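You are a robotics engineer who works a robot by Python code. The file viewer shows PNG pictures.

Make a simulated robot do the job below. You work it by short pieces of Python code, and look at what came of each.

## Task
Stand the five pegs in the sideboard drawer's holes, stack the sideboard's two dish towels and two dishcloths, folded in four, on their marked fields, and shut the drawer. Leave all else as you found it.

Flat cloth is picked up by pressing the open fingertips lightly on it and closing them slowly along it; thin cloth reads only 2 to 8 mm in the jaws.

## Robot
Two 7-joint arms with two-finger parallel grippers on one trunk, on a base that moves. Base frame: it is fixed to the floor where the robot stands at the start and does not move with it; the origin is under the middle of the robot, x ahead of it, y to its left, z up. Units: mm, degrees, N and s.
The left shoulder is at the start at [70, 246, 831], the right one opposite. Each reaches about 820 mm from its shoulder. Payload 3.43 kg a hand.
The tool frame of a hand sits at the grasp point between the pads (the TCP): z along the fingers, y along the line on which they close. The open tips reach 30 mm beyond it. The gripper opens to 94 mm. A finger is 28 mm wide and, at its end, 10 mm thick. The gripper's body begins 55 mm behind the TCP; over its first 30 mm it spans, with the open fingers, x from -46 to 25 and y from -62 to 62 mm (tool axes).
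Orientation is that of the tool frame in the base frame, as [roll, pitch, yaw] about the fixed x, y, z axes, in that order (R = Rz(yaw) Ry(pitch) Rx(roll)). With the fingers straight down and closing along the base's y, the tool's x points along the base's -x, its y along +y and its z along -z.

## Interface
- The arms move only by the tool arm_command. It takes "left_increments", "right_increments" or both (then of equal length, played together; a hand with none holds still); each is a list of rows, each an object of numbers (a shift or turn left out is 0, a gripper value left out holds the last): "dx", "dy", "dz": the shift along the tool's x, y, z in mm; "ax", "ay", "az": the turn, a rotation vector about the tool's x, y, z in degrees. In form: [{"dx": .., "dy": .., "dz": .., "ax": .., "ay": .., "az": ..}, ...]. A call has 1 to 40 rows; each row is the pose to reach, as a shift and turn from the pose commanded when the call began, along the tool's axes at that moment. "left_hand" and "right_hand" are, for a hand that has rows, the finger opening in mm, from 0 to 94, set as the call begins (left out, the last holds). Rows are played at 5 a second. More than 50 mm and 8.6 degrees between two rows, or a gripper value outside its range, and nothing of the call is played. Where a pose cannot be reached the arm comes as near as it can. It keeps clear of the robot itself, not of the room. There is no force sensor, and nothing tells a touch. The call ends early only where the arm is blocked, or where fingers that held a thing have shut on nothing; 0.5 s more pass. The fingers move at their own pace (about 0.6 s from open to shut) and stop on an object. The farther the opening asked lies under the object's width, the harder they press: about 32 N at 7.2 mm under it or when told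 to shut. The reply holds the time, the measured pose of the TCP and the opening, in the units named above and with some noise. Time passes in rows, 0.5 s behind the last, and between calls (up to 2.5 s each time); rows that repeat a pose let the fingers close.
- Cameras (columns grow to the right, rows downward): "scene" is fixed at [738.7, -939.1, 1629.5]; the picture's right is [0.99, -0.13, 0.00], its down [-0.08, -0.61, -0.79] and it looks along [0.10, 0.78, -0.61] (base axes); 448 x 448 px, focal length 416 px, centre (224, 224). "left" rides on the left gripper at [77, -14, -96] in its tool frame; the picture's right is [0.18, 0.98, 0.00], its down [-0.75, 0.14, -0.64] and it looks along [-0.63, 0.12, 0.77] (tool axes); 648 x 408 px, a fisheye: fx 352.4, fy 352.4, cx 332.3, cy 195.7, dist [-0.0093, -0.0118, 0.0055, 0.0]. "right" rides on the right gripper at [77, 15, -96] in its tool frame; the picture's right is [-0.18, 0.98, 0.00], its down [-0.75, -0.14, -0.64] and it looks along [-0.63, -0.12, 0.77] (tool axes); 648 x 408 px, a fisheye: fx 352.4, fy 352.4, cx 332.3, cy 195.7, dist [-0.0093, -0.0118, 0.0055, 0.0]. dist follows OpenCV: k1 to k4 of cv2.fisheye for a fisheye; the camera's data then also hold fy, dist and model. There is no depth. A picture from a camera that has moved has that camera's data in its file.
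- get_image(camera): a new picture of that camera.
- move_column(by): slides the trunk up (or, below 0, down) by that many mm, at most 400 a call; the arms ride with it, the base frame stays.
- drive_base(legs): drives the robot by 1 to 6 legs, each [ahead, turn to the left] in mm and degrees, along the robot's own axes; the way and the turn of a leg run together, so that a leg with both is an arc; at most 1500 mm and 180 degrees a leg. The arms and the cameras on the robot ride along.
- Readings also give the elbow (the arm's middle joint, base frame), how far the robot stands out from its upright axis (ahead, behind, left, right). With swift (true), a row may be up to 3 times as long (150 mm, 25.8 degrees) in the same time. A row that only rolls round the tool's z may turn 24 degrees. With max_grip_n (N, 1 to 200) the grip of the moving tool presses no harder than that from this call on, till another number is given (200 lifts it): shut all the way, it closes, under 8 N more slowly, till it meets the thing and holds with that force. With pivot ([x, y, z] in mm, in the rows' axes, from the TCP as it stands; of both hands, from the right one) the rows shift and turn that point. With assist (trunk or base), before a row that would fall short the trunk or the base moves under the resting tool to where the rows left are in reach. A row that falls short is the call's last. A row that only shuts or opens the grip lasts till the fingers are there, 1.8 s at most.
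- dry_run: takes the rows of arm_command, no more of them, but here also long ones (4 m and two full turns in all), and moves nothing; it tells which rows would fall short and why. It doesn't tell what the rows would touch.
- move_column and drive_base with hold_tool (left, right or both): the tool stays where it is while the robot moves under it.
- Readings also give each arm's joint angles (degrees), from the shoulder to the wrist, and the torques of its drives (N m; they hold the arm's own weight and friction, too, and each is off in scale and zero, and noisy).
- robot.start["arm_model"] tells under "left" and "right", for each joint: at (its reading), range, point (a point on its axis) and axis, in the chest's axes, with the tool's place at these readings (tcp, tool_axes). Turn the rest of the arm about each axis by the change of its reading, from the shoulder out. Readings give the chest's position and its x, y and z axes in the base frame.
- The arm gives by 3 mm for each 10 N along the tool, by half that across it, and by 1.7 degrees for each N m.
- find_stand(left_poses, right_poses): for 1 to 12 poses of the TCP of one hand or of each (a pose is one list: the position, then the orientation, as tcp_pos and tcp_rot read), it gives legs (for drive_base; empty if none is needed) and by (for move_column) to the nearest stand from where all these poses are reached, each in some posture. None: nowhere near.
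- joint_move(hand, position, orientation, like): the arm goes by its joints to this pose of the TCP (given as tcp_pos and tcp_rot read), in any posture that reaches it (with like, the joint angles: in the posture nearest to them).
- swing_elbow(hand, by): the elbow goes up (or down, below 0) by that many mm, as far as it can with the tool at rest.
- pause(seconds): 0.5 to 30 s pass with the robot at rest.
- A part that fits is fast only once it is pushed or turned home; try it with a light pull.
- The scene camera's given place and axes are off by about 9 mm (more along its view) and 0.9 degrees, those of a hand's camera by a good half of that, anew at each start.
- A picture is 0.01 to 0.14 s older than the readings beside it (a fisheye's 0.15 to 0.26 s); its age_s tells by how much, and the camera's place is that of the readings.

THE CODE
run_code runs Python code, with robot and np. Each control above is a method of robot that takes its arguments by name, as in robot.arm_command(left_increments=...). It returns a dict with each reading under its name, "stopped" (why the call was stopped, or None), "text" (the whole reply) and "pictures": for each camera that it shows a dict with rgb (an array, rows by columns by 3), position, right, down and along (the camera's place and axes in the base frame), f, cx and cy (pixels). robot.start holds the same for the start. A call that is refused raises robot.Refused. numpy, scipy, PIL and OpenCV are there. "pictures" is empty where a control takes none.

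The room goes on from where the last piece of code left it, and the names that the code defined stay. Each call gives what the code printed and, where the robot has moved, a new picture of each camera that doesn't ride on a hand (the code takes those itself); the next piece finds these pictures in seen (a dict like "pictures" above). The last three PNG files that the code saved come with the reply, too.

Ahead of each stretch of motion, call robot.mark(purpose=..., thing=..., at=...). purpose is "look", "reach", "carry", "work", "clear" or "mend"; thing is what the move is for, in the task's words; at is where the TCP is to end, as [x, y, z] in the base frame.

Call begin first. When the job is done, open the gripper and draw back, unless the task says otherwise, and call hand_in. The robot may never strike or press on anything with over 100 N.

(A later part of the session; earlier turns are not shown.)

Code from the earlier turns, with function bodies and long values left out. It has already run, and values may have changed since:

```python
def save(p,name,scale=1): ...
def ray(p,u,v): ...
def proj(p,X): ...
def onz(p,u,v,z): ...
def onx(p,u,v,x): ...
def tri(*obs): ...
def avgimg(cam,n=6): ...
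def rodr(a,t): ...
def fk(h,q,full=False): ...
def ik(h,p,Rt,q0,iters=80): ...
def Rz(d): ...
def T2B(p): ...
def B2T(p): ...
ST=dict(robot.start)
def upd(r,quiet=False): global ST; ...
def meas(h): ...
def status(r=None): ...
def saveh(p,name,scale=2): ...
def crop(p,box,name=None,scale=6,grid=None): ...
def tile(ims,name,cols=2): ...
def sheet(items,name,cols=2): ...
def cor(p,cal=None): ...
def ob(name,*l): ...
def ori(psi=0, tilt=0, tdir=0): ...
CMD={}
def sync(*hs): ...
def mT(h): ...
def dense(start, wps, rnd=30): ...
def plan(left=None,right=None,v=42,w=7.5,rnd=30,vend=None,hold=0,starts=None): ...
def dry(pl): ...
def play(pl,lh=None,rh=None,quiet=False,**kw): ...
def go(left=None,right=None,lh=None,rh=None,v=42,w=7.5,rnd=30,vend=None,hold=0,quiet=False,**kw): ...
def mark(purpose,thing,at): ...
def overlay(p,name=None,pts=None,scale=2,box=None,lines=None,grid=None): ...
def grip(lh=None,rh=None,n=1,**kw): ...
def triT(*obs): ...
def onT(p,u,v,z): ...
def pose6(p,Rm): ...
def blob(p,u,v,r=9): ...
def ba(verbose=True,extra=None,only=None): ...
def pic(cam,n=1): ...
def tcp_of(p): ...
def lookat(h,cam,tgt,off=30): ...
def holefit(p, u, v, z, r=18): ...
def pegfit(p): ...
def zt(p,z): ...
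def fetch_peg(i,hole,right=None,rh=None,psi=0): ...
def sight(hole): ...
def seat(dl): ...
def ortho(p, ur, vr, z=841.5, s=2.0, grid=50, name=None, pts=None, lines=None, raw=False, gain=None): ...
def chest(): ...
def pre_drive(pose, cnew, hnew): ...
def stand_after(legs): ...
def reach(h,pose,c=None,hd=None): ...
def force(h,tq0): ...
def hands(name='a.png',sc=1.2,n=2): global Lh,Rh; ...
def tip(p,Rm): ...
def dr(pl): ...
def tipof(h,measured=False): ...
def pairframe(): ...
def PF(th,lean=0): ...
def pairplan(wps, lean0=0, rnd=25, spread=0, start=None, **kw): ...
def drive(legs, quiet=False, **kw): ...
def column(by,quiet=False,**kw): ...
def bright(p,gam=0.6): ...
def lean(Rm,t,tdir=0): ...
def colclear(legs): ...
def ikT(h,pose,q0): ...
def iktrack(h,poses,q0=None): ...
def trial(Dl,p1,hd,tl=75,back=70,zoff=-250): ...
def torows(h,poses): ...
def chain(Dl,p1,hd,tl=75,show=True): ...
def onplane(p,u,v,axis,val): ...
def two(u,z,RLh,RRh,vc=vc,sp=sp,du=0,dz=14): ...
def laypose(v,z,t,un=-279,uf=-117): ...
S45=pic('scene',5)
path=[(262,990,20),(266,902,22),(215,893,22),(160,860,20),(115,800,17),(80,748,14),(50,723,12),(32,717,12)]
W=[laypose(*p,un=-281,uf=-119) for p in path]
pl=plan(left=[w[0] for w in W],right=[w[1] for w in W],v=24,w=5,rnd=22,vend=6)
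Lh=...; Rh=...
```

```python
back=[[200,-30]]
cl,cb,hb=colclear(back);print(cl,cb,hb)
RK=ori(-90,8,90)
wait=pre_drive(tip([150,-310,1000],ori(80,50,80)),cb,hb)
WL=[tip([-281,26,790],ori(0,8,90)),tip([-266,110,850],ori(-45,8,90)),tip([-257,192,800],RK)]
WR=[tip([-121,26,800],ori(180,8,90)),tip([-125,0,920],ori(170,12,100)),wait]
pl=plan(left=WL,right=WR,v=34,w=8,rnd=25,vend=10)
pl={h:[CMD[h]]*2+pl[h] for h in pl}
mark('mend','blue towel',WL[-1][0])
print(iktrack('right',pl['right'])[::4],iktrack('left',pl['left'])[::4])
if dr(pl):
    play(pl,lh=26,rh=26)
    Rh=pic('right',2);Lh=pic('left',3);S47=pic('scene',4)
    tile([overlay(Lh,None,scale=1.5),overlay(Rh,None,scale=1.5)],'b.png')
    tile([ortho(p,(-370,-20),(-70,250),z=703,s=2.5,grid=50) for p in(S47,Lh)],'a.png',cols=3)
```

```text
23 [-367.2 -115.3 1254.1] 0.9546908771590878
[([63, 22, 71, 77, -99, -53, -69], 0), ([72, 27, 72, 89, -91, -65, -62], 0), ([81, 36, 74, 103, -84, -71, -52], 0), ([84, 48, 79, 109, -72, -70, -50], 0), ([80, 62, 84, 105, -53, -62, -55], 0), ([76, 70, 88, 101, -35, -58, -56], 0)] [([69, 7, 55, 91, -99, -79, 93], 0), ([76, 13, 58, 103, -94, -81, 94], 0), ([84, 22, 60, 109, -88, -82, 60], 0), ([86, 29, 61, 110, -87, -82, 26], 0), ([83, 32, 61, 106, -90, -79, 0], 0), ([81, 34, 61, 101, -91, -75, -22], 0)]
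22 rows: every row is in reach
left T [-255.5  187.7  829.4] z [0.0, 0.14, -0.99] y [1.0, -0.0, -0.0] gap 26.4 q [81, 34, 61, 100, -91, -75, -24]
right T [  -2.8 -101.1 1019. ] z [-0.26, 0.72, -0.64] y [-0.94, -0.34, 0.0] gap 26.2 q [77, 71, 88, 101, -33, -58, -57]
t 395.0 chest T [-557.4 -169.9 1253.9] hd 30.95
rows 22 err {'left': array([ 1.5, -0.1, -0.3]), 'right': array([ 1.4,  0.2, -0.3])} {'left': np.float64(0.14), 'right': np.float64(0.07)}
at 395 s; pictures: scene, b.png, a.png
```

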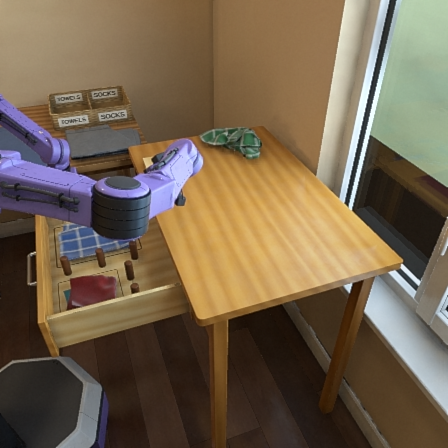

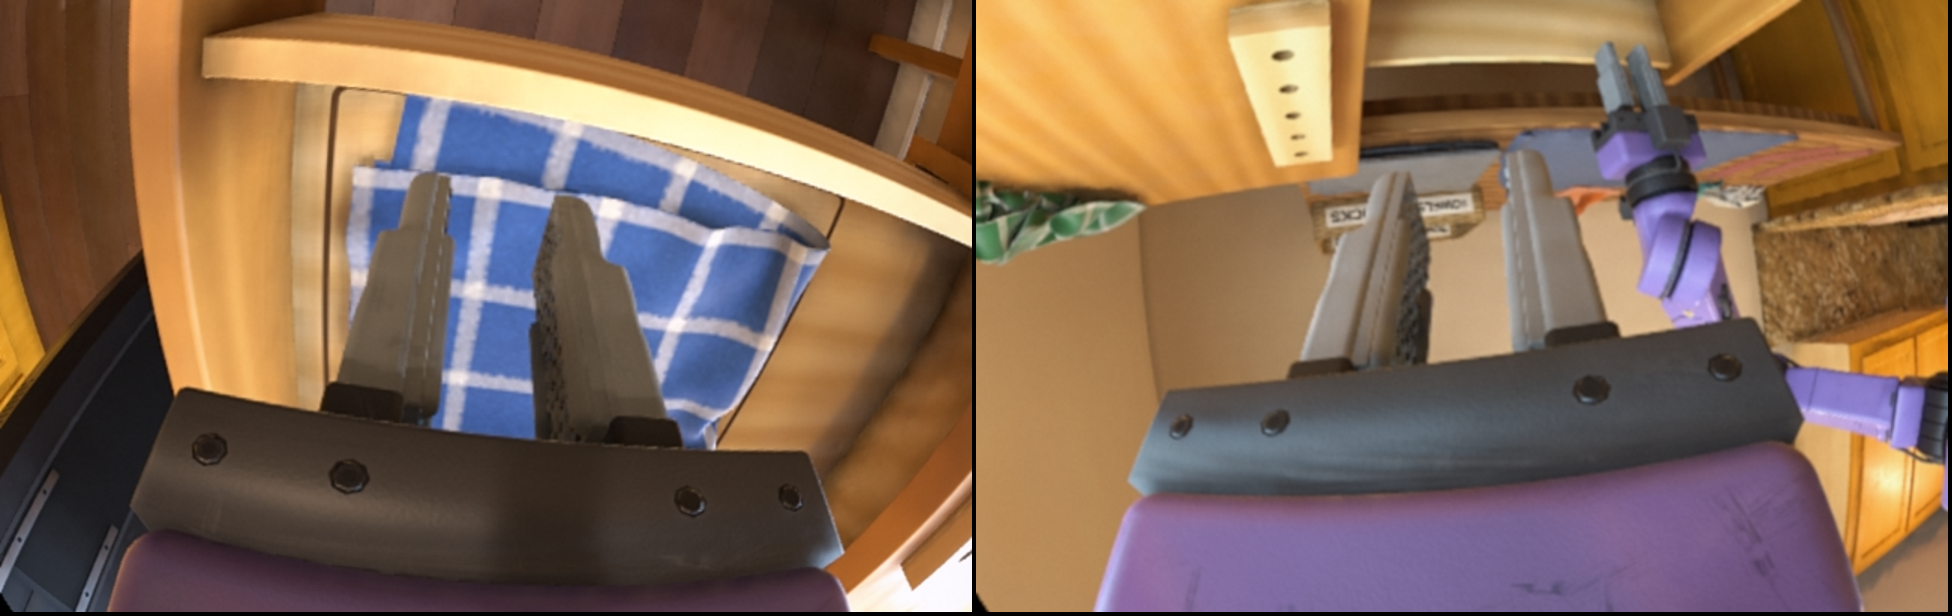

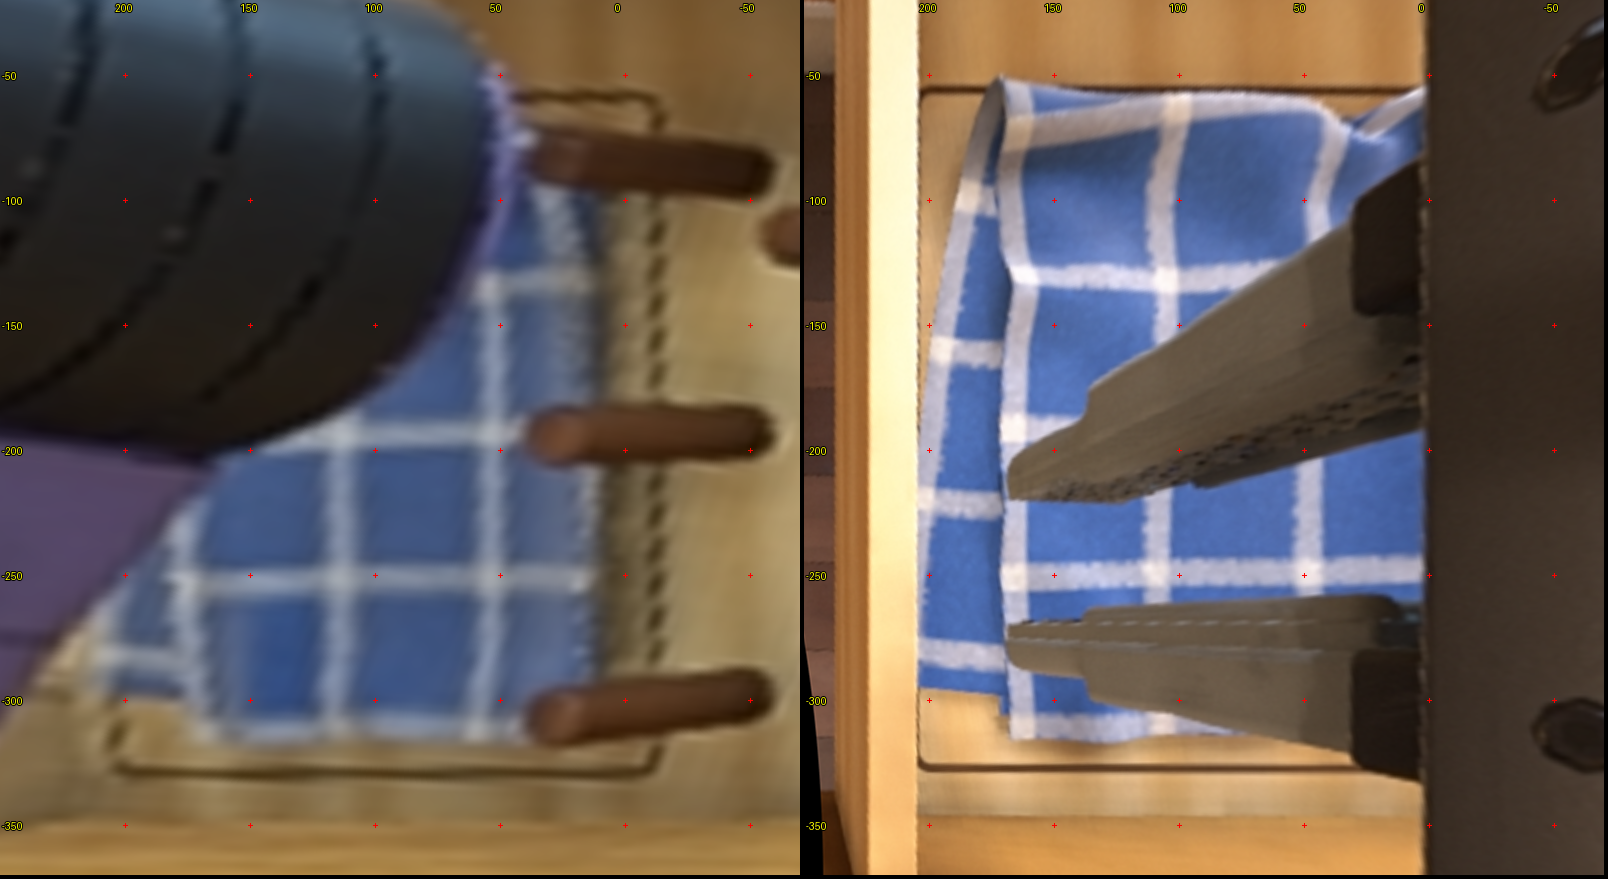

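```python
sync('left')
RK=ori(-90,4,90);PK=np.array([-257,192,700.3])
go(left=[tip(PK+[0,0,14],RK),tip(PK,RK)],lh=58,v=24,rnd=5,vend=3,hold=1)
print(tipof('left',True))
e=mT('left')[0][2]-CMD['left'][0][2]
if e>1.0:
    grip(lh=0,n=1,max_grip_n=25)
Lh=pic('left',2);overlay(Lh,'a.png',scale=2)
```

```text
left T [-256.8  190.3  733.8] z [-0.0, 0.07, -1.0] y [1.0, 0.0, 0.0] gap 58.3 q [68, 29, 61, 84, -96, -62, -35]
right T [  -3.6 -101.7 1019.6] z [-0.26, 0.72, -0.64] y [-0.94, -0.34, 0.0] gap 26.2 q [77, 71, 88, 100, -33, -58, -57]
t 396.8 chest T [-558.4 -170.9 1254.7] hd 30.96
rows 8 err {'left': array([0.2, 0.4, 3.6])} {'left': np.float64(0.14)}
[-256.8  192.4  703.9]
left T [-255.8  190.6  734.7] z [0.0, 0.07, -1.0] y [1.0, 0.0, 0.0] gap 5.1 q [69, 29, 61, 84, -96, -62, -35]
right T [  -3.3 -101.6 1019.4] z [-0.26, 0.72, -0.64] y [-0.94, -0.34, 0.0] gap 26.2 q [77, 71, 88, 100, -33, -58, -57]
t 398.8 chest T [-558.2 -170.6 1254.5] hd 30.96
rows 1 err {'left': array([1.2, 0.7, 4.5])} {'left': np.float64(0.24)}
at 399 s; pictures: scene, a.png
```

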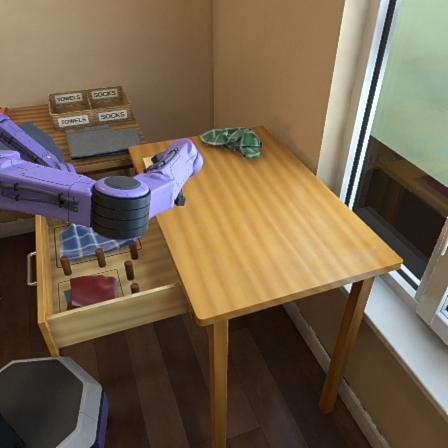

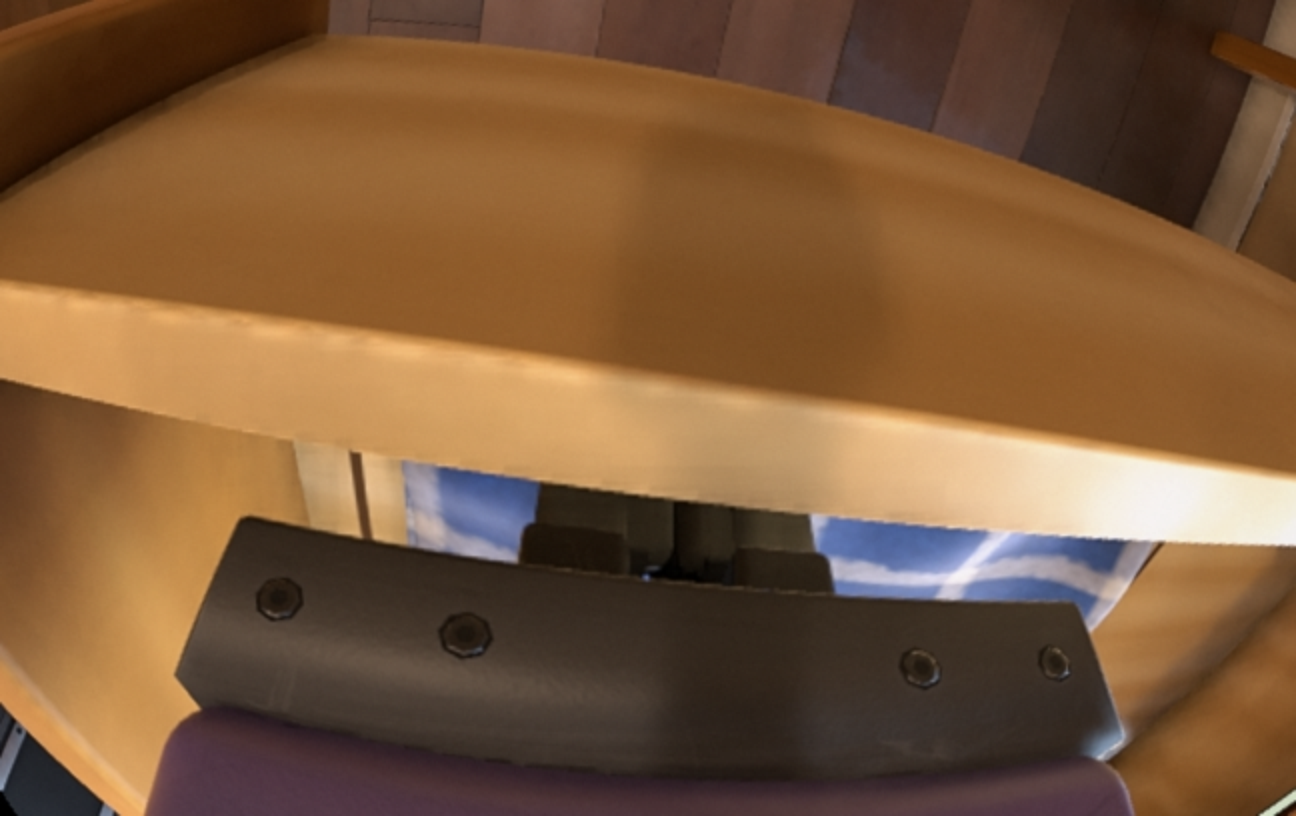

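```python
go(left=[tip([-256,192,760],RK),tip([-245,185,850],ori(-90,4,90))],v=26,vend=10,lh=0,max_grip_n=200)
Lh=pic('left',2);S47=pic('scene',3)
tile([overlay(Lh,None,scale=2.6,box=(120,0,560,300)),overlay(S47,None,scale=6,box=(20,170,150,300))],'a.png')
```

```text
left T [-245.3  183.4  880.1] z [-0.0, 0.07, -1.0] y [1.0, 0.0, 0.0] gap 2.6 q [87, 37, 64, 104, -82, -78, -27]
right T [  -2.7 -100.9 1018.8] z [-0.26, 0.72, -0.64] y [-0.94, -0.34, 0.0] gap 26.2 q [77, 71, 88, 100, -33, -58, -57]
t 400.9 chest T [-557.3 -169.8 1253.4] hd 30.95
rows 8 err {'left': array([-0.3,  0.5,  0.2])} {'left': np.float64(0.22)}
at 401 s; pictures: scene, a.png
```

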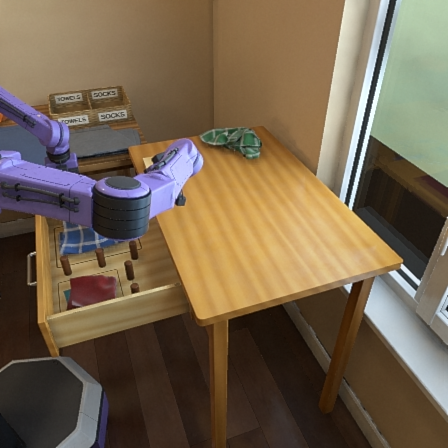

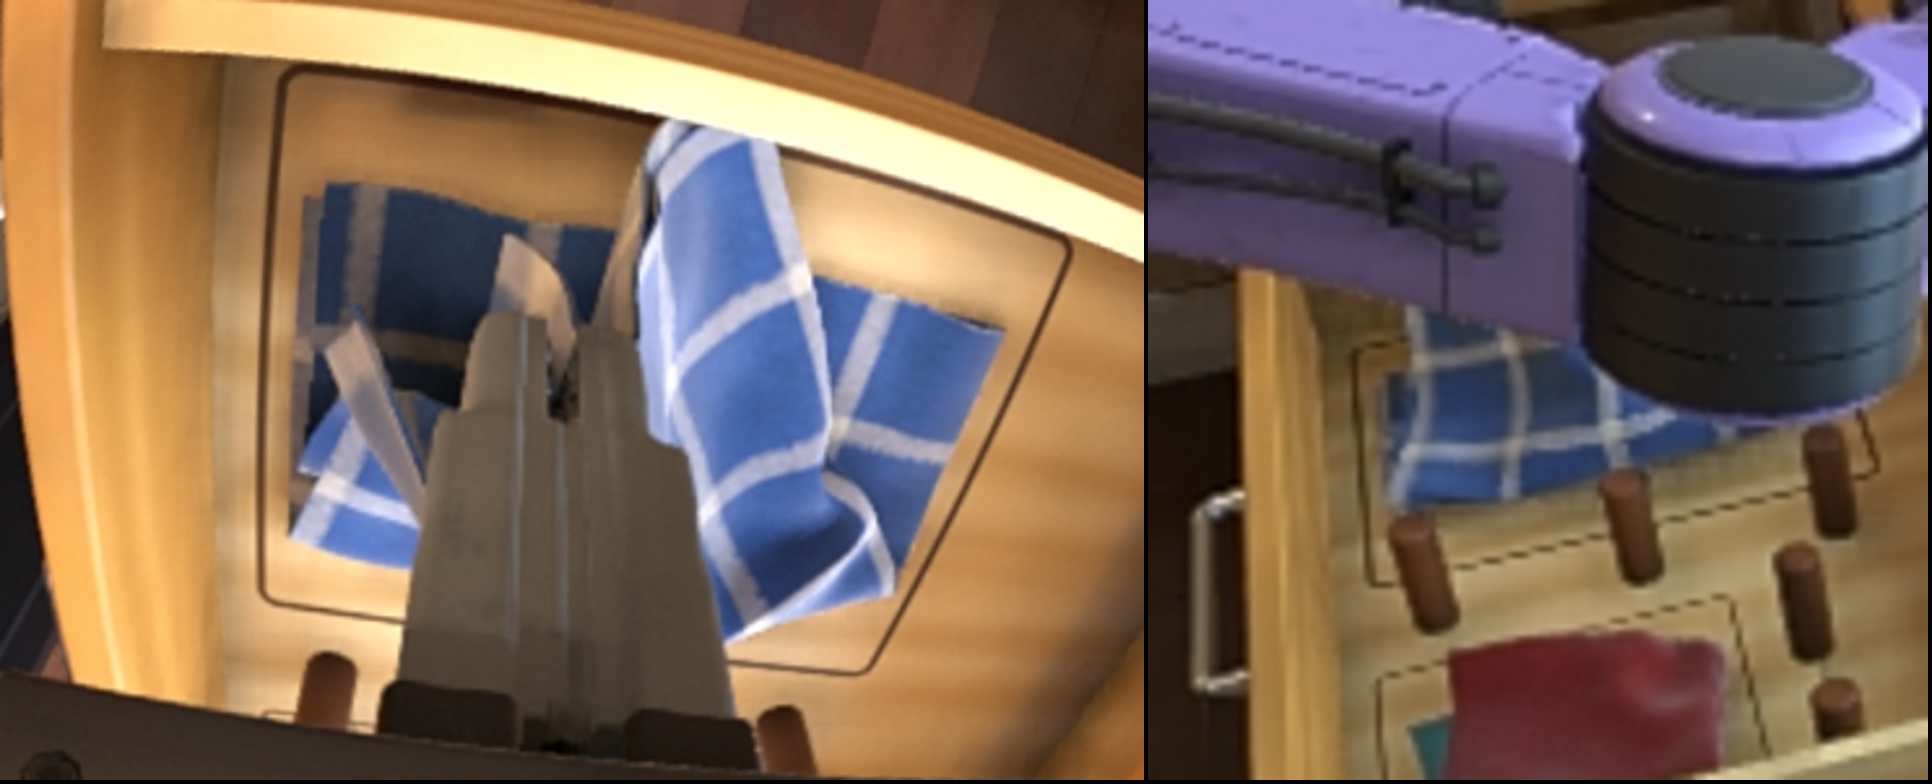

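```python
back=[[197,-30]]
cl,cb,hb=colclear(back);print(cl,cb,hb)
A=pre_drive(tip([240,40,1440],ori(-90,38,0)),cb,hb);print(A[0])
pl=plan(left=[tip([-200,170,1150],ori(-80,15,40)),A],v=40,w=7,rnd=80,vend=8)
mark('mend','blue towel',A[0])
if dr(pl):
    play(pl)
    drive(back)
    Lh=pic('left',2);Rh=pic('right',2);S48=pic('scene',3)
    tile([overlay(Lh,None,scale=1.5),overlay(Rh,None,scale=1.5)],'b.png')
    overlay(S48,'a.png',None,scale=4.5,box=(130,0,300,220),grid=10)
```

```text
25 [-370.  -116.3 1253.4] 0.9546908771590878
[-123.1  261.3 1463.6]
18 rows: every row is in reach
left T [-122.5  261.1 1463. ] z [0.53, 0.31, -0.79] y [0.68, 0.39, 0.61] gap 2.6 q [134, 26, 85, 68, -48, -109, -14]
right T [  -2.5 -100.9 1018.7] z [-0.26, 0.72, -0.64] y [-0.94, -0.34, 0.0] gap 26.2 q [76, 71, 89, 100, -33, -58, -56]
t 405.1 chest T [-557.1 -169.8 1254.2] hd 30.95
rows 18 err {'left': array([ 0.6, -0.2, -0.6])} {'left': np.float64(0.33)}
left T [ 222.4   45.6 1463.3] z [0.62, 0.01, -0.79] y [0.79, 0.01, 0.62] gap 2.6 q [134, 26, 85, 68, -48, -109, -14]
right T [ 148.2 -329.2 1019.4] z [0.13, 0.76, -0.64] y [-0.99, 0.17, -0.0] gap 26.2 q [76, 71, 89, 100, -33, -58, -56]
t 407.7 chest T [-368.3 -115.2 1254.2] hd 1.4
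at 408 s; pictures: scene, b.png, a.png
```

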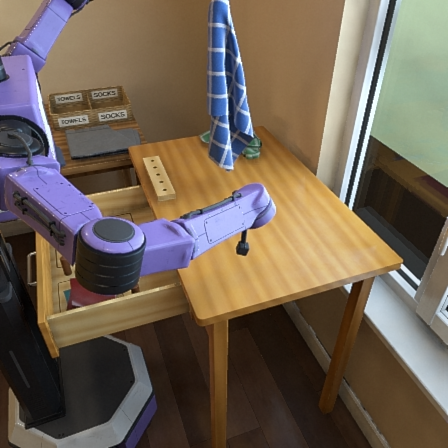

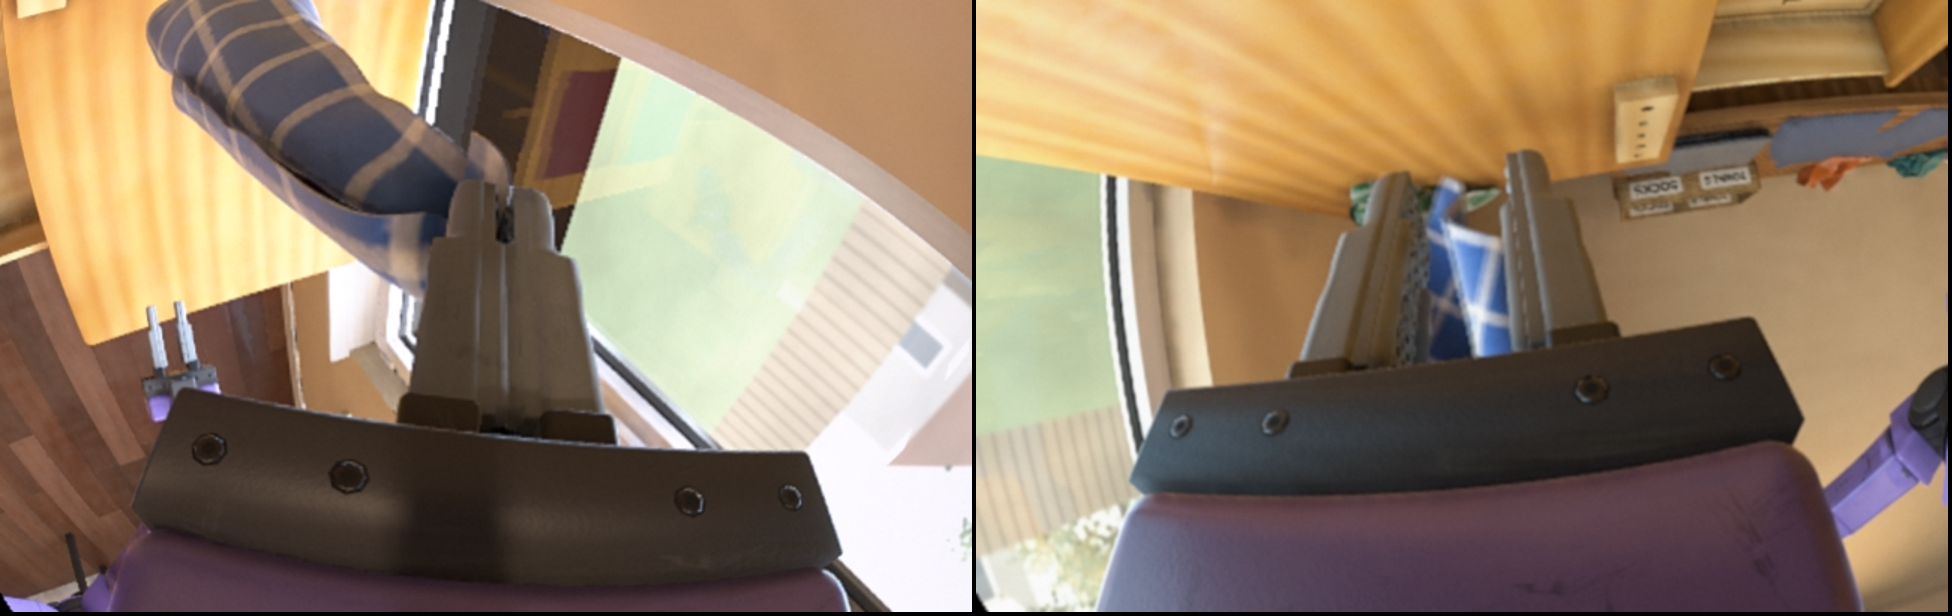

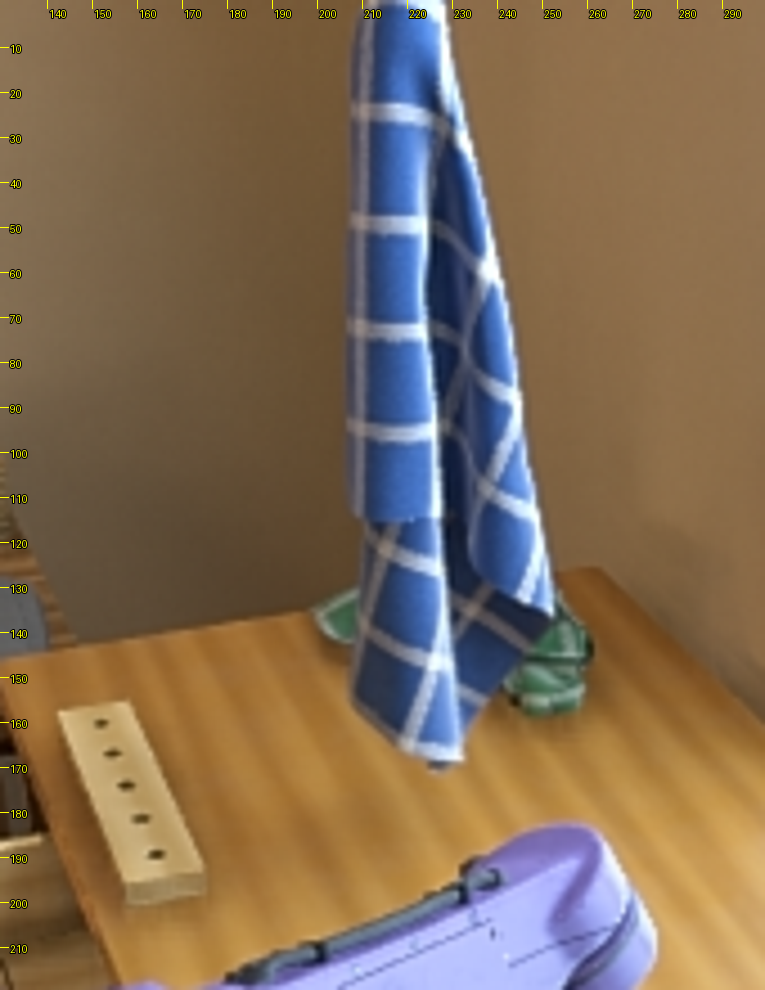

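```python
Lh=pic('left',3);Rh=pic('right',3);S48=pic('scene',4)
tile([overlay(Lh,None,scale=4,box=(70,0,360,230),grid=20),overlay(S48,None,scale=5,box=(185,0,275,184),grid=10)],'a.png')
overlay(Rh,'b.png',scale=4,box=(250,80,420,260),grid=20)
```

```text
at 410 s; pictures: a.png, b.png
```

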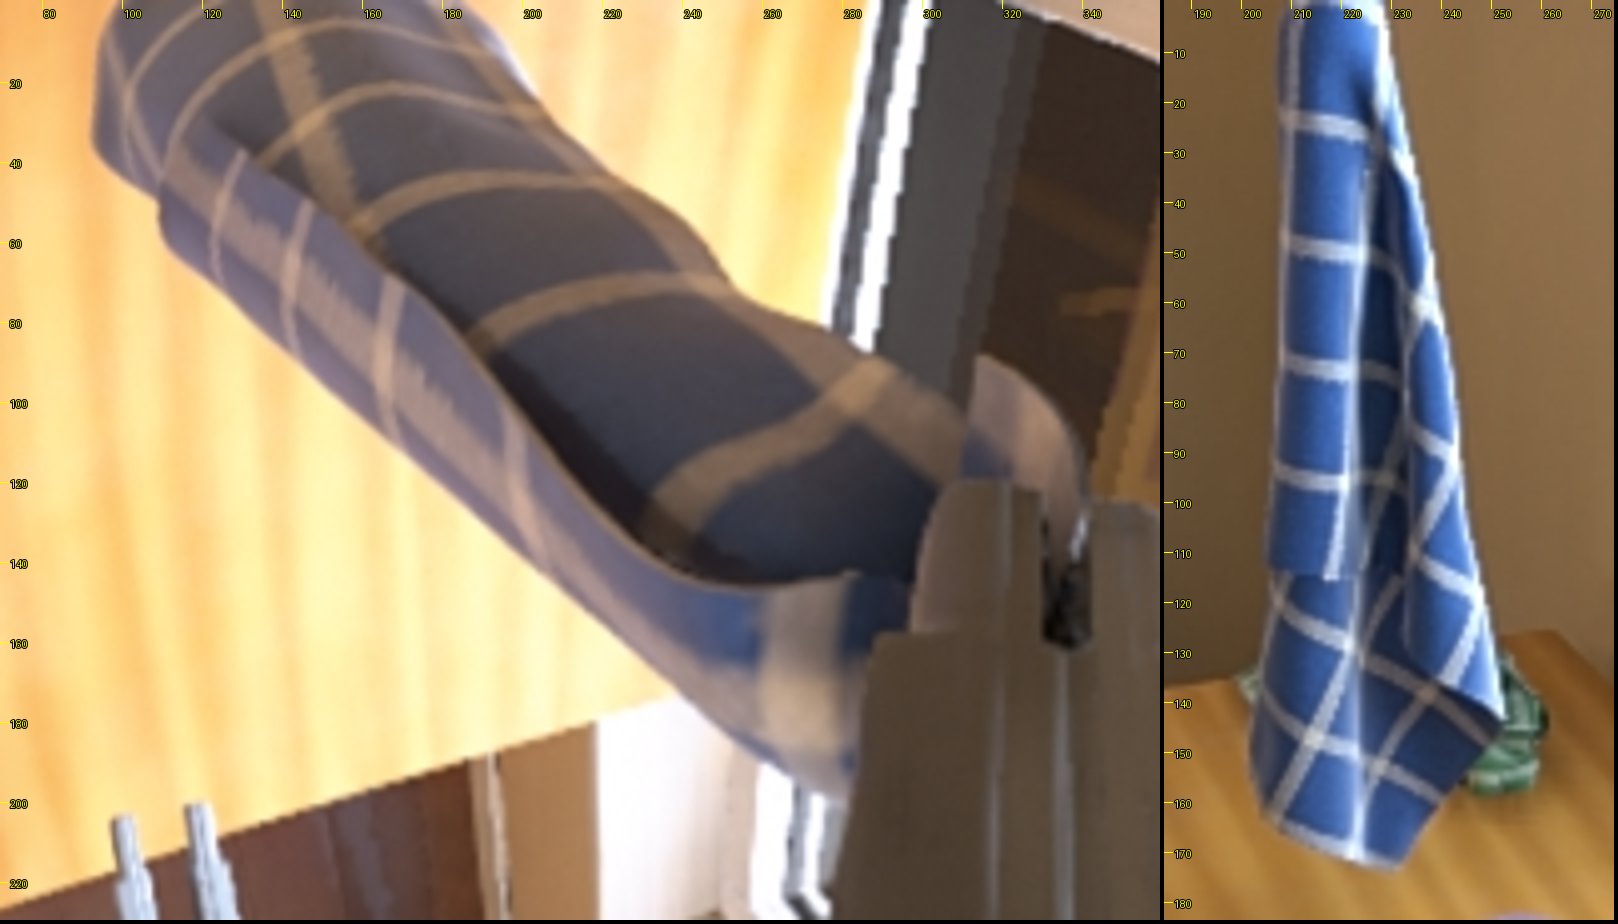

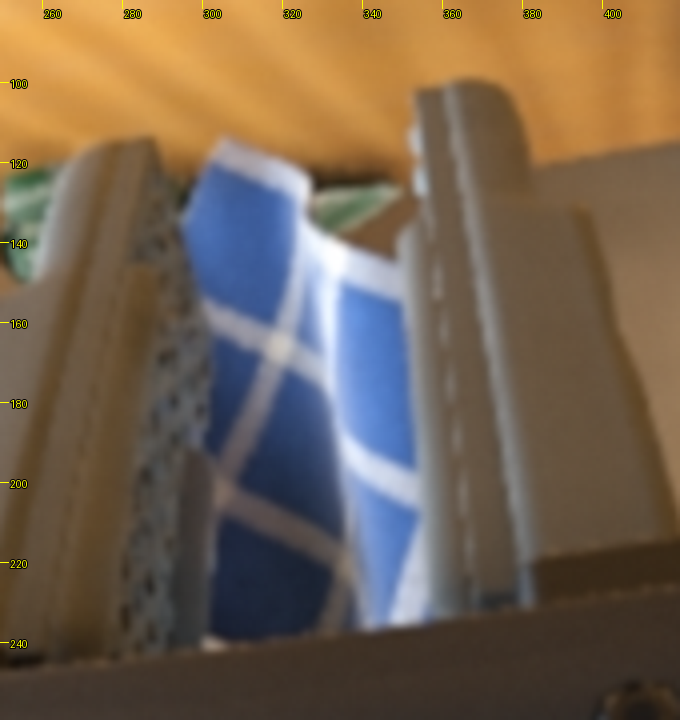

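```python
WL=[tip([222,5,1385],ori(-93,34,0)),tip([150,-140,1300],ori(-104,26,5)),tip([80,-280,1245],ori(-115,20,15))]
RG=ori(55,58,55)
WR=[tip([70,-420,990],ori(65,55,65)),tip([0,-410,985],RG)]
pl=plan(left=WL,right=WR,v=28,w=6,rnd=40,vend=8)
mark('mend','blue towel',WL[-1][0])
if dr(pl):
    play(pl,rh=60)
    Lh=pic('left',2);Rh=pic('right',2);S49=pic('scene',3)
    tile([overlay(Lh,None,scale=1.5),overlay(Rh,None,scale=1.5)],'b.png')
    overlay(S49,'a.png',None,scale=4.5,box=(120,80,300,290),grid=10)
```

```text
17 rows: every row is in reach
left T [  71.4 -283.1 1270.9] z [0.33, 0.1, -0.94] y [0.86, -0.43, 0.26] gap 2.6 q [125, -18, 88, 61, -34, -118, 1]
right T [ -12.6 -432.  1000.4] z [0.48, 0.7, -0.53] y [-0.82, 0.57, 0.0] gap 60.3 q [71, 115, 74, 131, -20, -34, -87]
t 414.6 chest T [-367.7 -116.2 1253.6] hd 1.4
rows 17 err {'left': array([ 1.4, -0.5, -2.3]), 'right': array([ 2. , -1.2, -0.5])} {'left': np.float64(0.46), 'right': np.float64(0.16)}
at 415 s; pictures: scene, b.png, a.png
```

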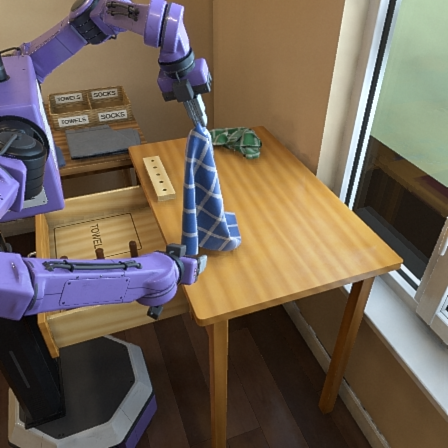

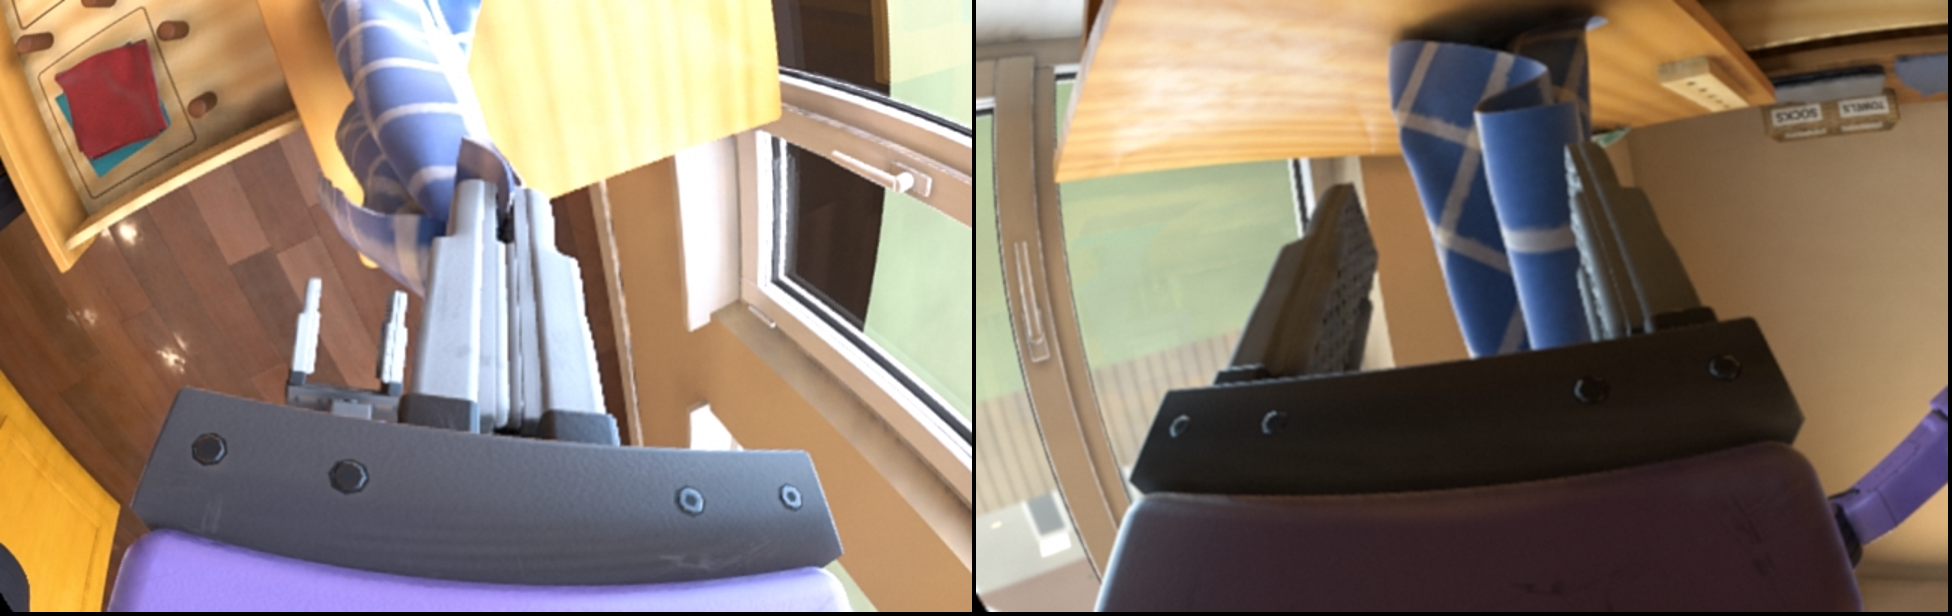

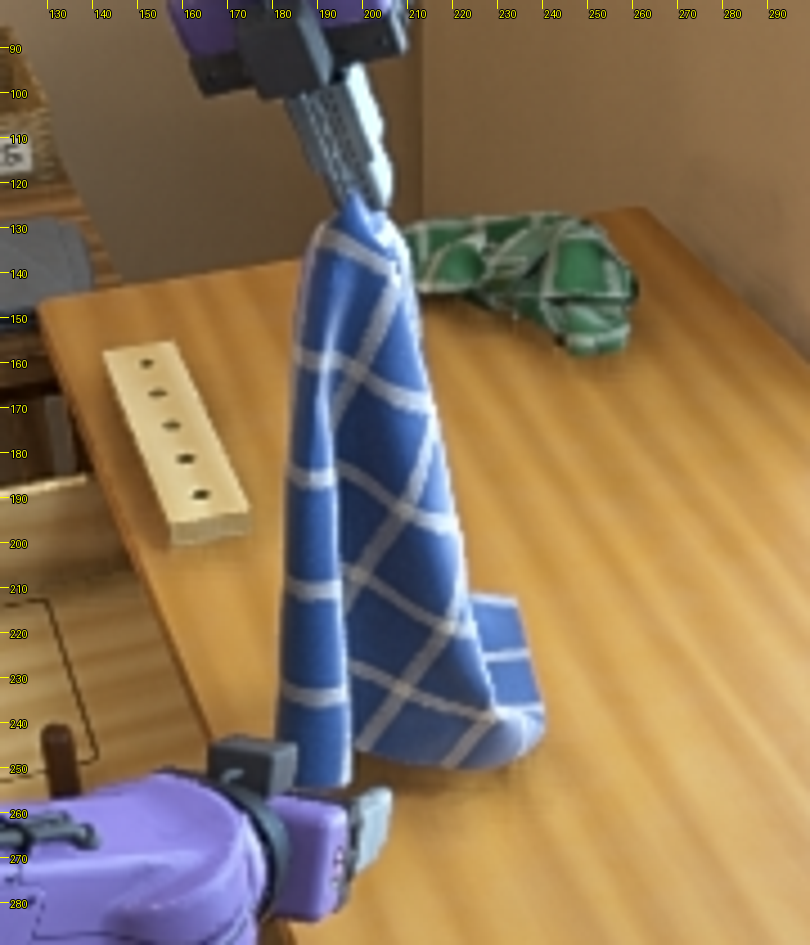

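```python
Lh=pic('left',3);Rh=pic('right',3);S49=pic('scene',4)
print({k:B2T(np.array(v)).round() for k,v in ST.items() if 'elbow' in k})
tile([overlay(Lh,None,scale=4,box=(180,0,360,220),grid=20),overlay(Rh,None,scale=4,box=(260,0,440,220),grid=20),overlay(S49,None,scale=5,box=(165,110,255,286),grid=10)],'a.png',cols=3)
print(triT((Lh,213,117),(S49,181,254)),triT((Rh,333,75),(S49,197,253)),triT((Lh,213,117),(Rh,402,70)))
```

```text
{'left_elbow': array([ -83.,   19., 1405.]), 'right_elbow': array([-381., -637., 1279.])}
(array([   4. , -330.2,  926.2]), [0.8, 0.8]) (array([  36.1, -357.3,  943.6]), [1.3, 1.3]) (array([   5.4, -324.4,  945.9]), [1.9, 1.9])
at 417 s; pictures: a.png
```

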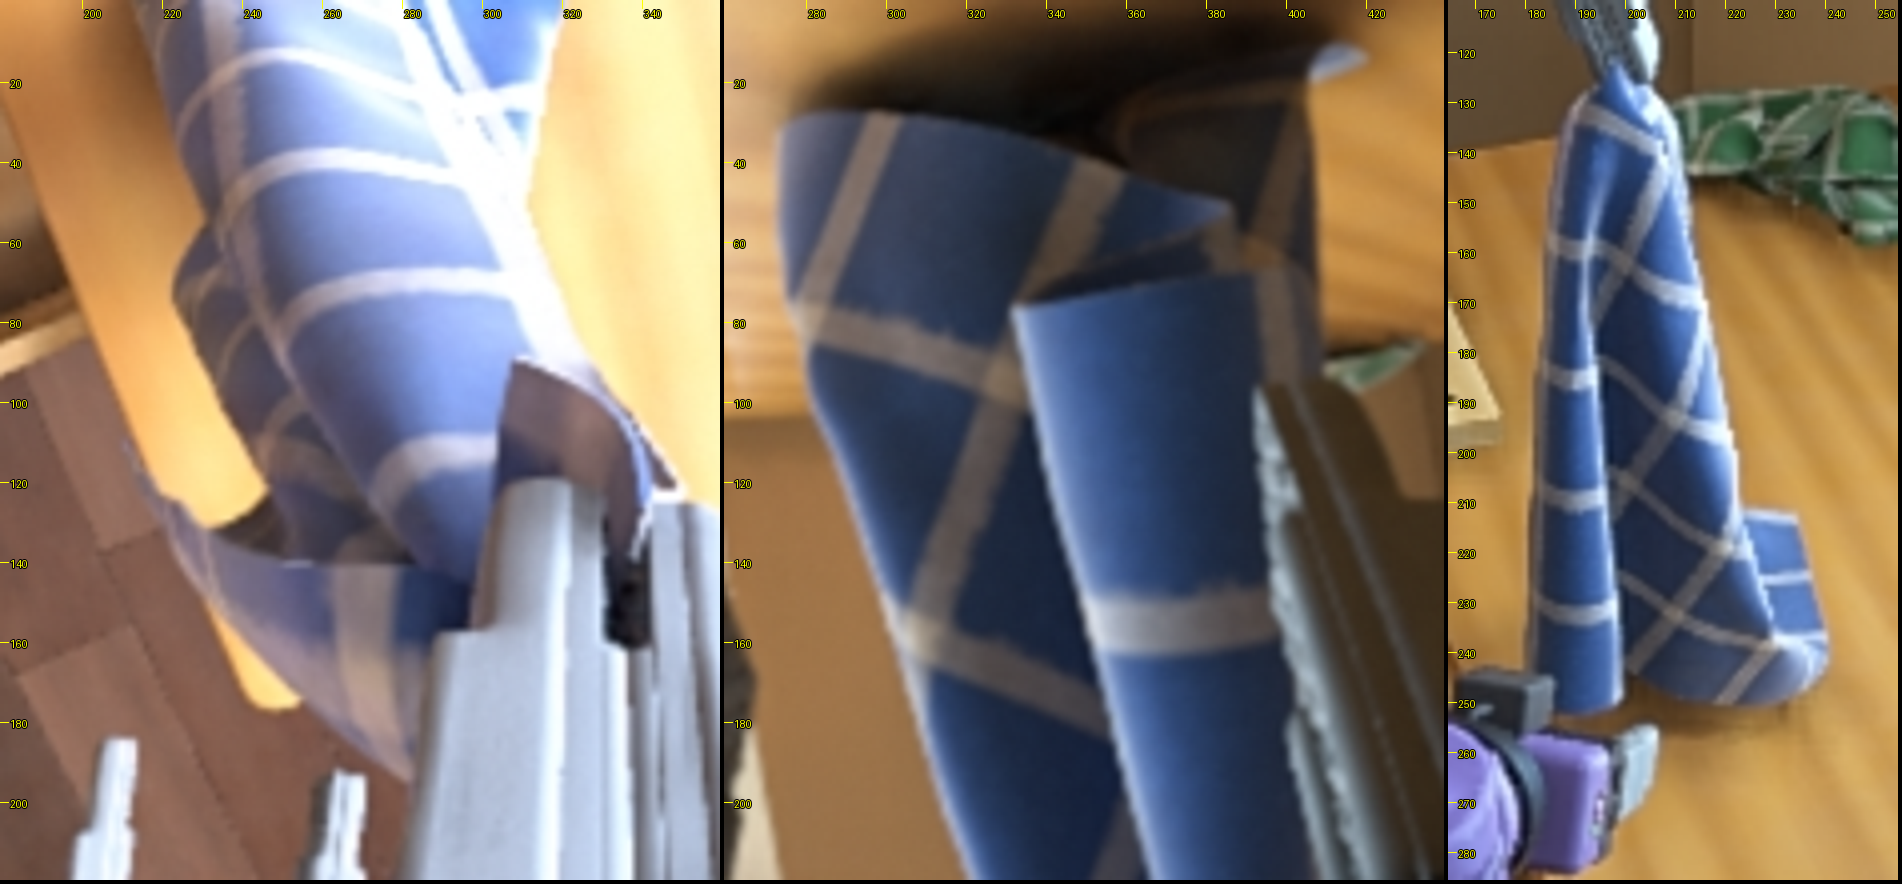

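```python
WL=[tip([60,-220,1255],ori(-15,14,100))]
pl=plan(left=WL,v=28,w=6.5,rnd=40,vend=8,hold=1)
if dr(pl):
    play(pl)
```

```text
19 rows: left hand would fall short: row 6, 7, 8, 9, 10, 11, 12, 13, 14, 15, 16, 17, 18, 19 (row 6: the arm would meet the robot's body; short by 4.0 mm and 6.0 degrees; no clear posture reaches the last pose from here; it does with the base 100.0 mm ahead and 0.0 to the left; it does with the tool turned by [-15.0, 0.0, 2.0] degrees about the base axes; with assist the robot looks for a place from which the rows are in reach)
at 419 s; pictures: scene
```

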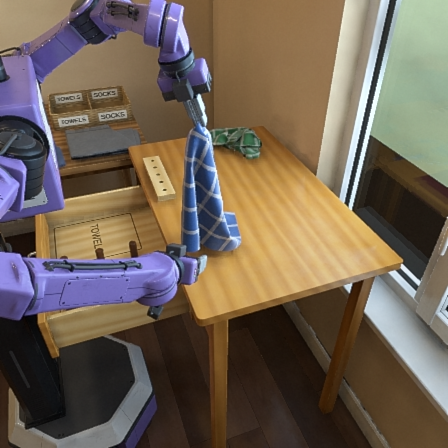

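```python
Lh=pic('left',3);Rh=pic('right',3);S49=pic('scene',4)
tile([overlay(Lh,None,scale=3.2,box=(170,0,400,260),grid=20),overlay(Rh,None,scale=3.2,box=(220,0,440,260),grid=20),overlay(S49,None,scale=4.5,box=(160,100,260,286),grid=10)],'a.png',cols=3)
```

```text
at 419 s; pictures: a.png
```

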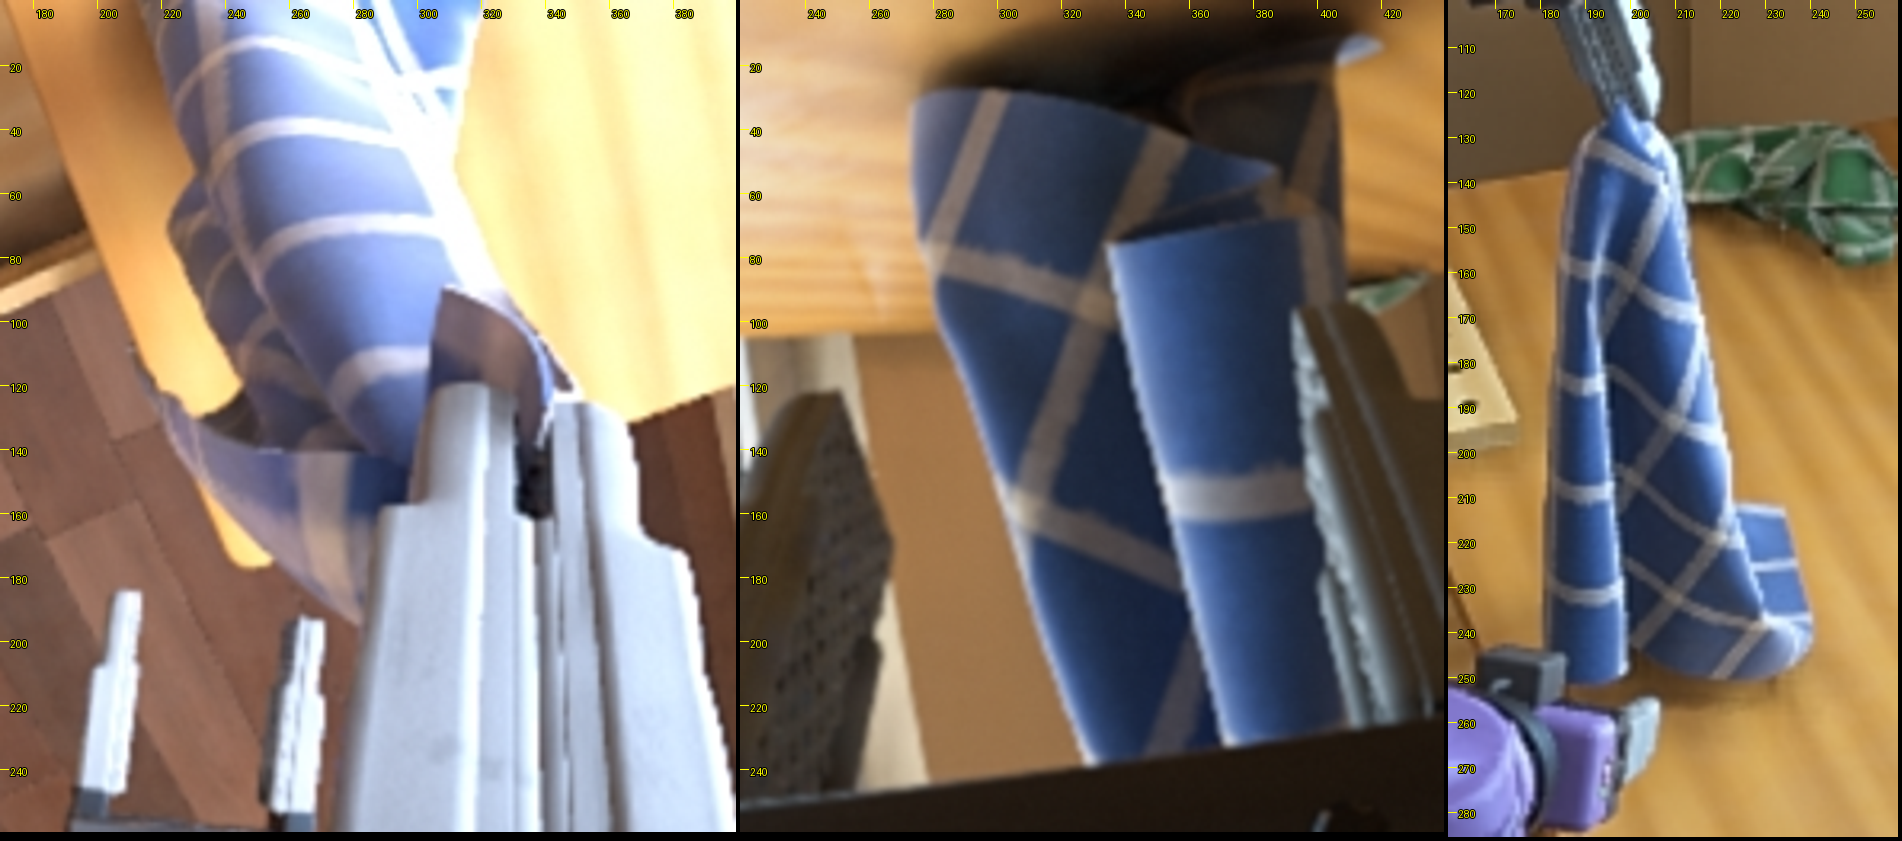

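```python
for p,t,td in[([70,-170,1255],14,80),([70,-150,1255],14,90),([80,-190,1255],15,50)]:
    WL=[tip(p,ori(-15,t,td))]
    pl=plan(left=WL,v=28,w=6.5,rnd=40,vend=8,hold=1)
    if dr(pl):
        print(p,t,td);play(pl);break
```

```text
19 rows: every row is in reach
[70, -170, 1255] 14 80
left T [  69.9 -177.4 1282. ] z [0.04, 0.25, -0.97] y [0.25, 0.94, 0.25] gap 2.6 q [143, -11, 61, 67, 4, -118, 84]
right T [ -12.4 -432.1 1000.3] z [0.48, 0.7, -0.53] y [-0.82, 0.57, 0.0] gap 60.3 q [71, 115, 74, 131, -20, -34, -87]
t 423.2 chest T [-367.7 -116.1 1253.6] hd 1.4
rows 19 err {'left': array([ 1.2, -0.2, -2.1])} {'left': np.float64(0.52)}
at 423 s; pictures: scene
```

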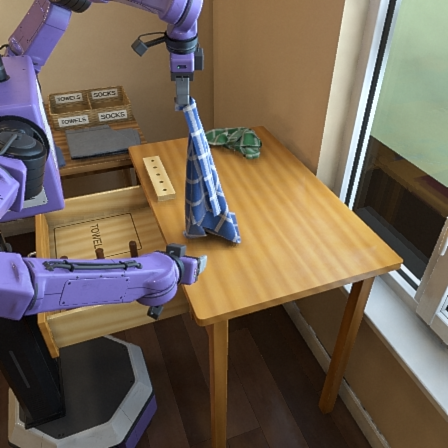

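```python
Lh=pic('left',3);Rh=pic('right',3);S49=pic('scene',4)
tile([overlay(Lh,None,scale=3.2,box=(170,0,400,260),grid=20),overlay(Rh,None,scale=3.2,box=(220,0,440,260),grid=20),overlay(S49,None,scale=4.5,box=(160,90,260,276),grid=10)],'a.png',cols=3)
```

```text
at 423 s; pictures: a.png
```

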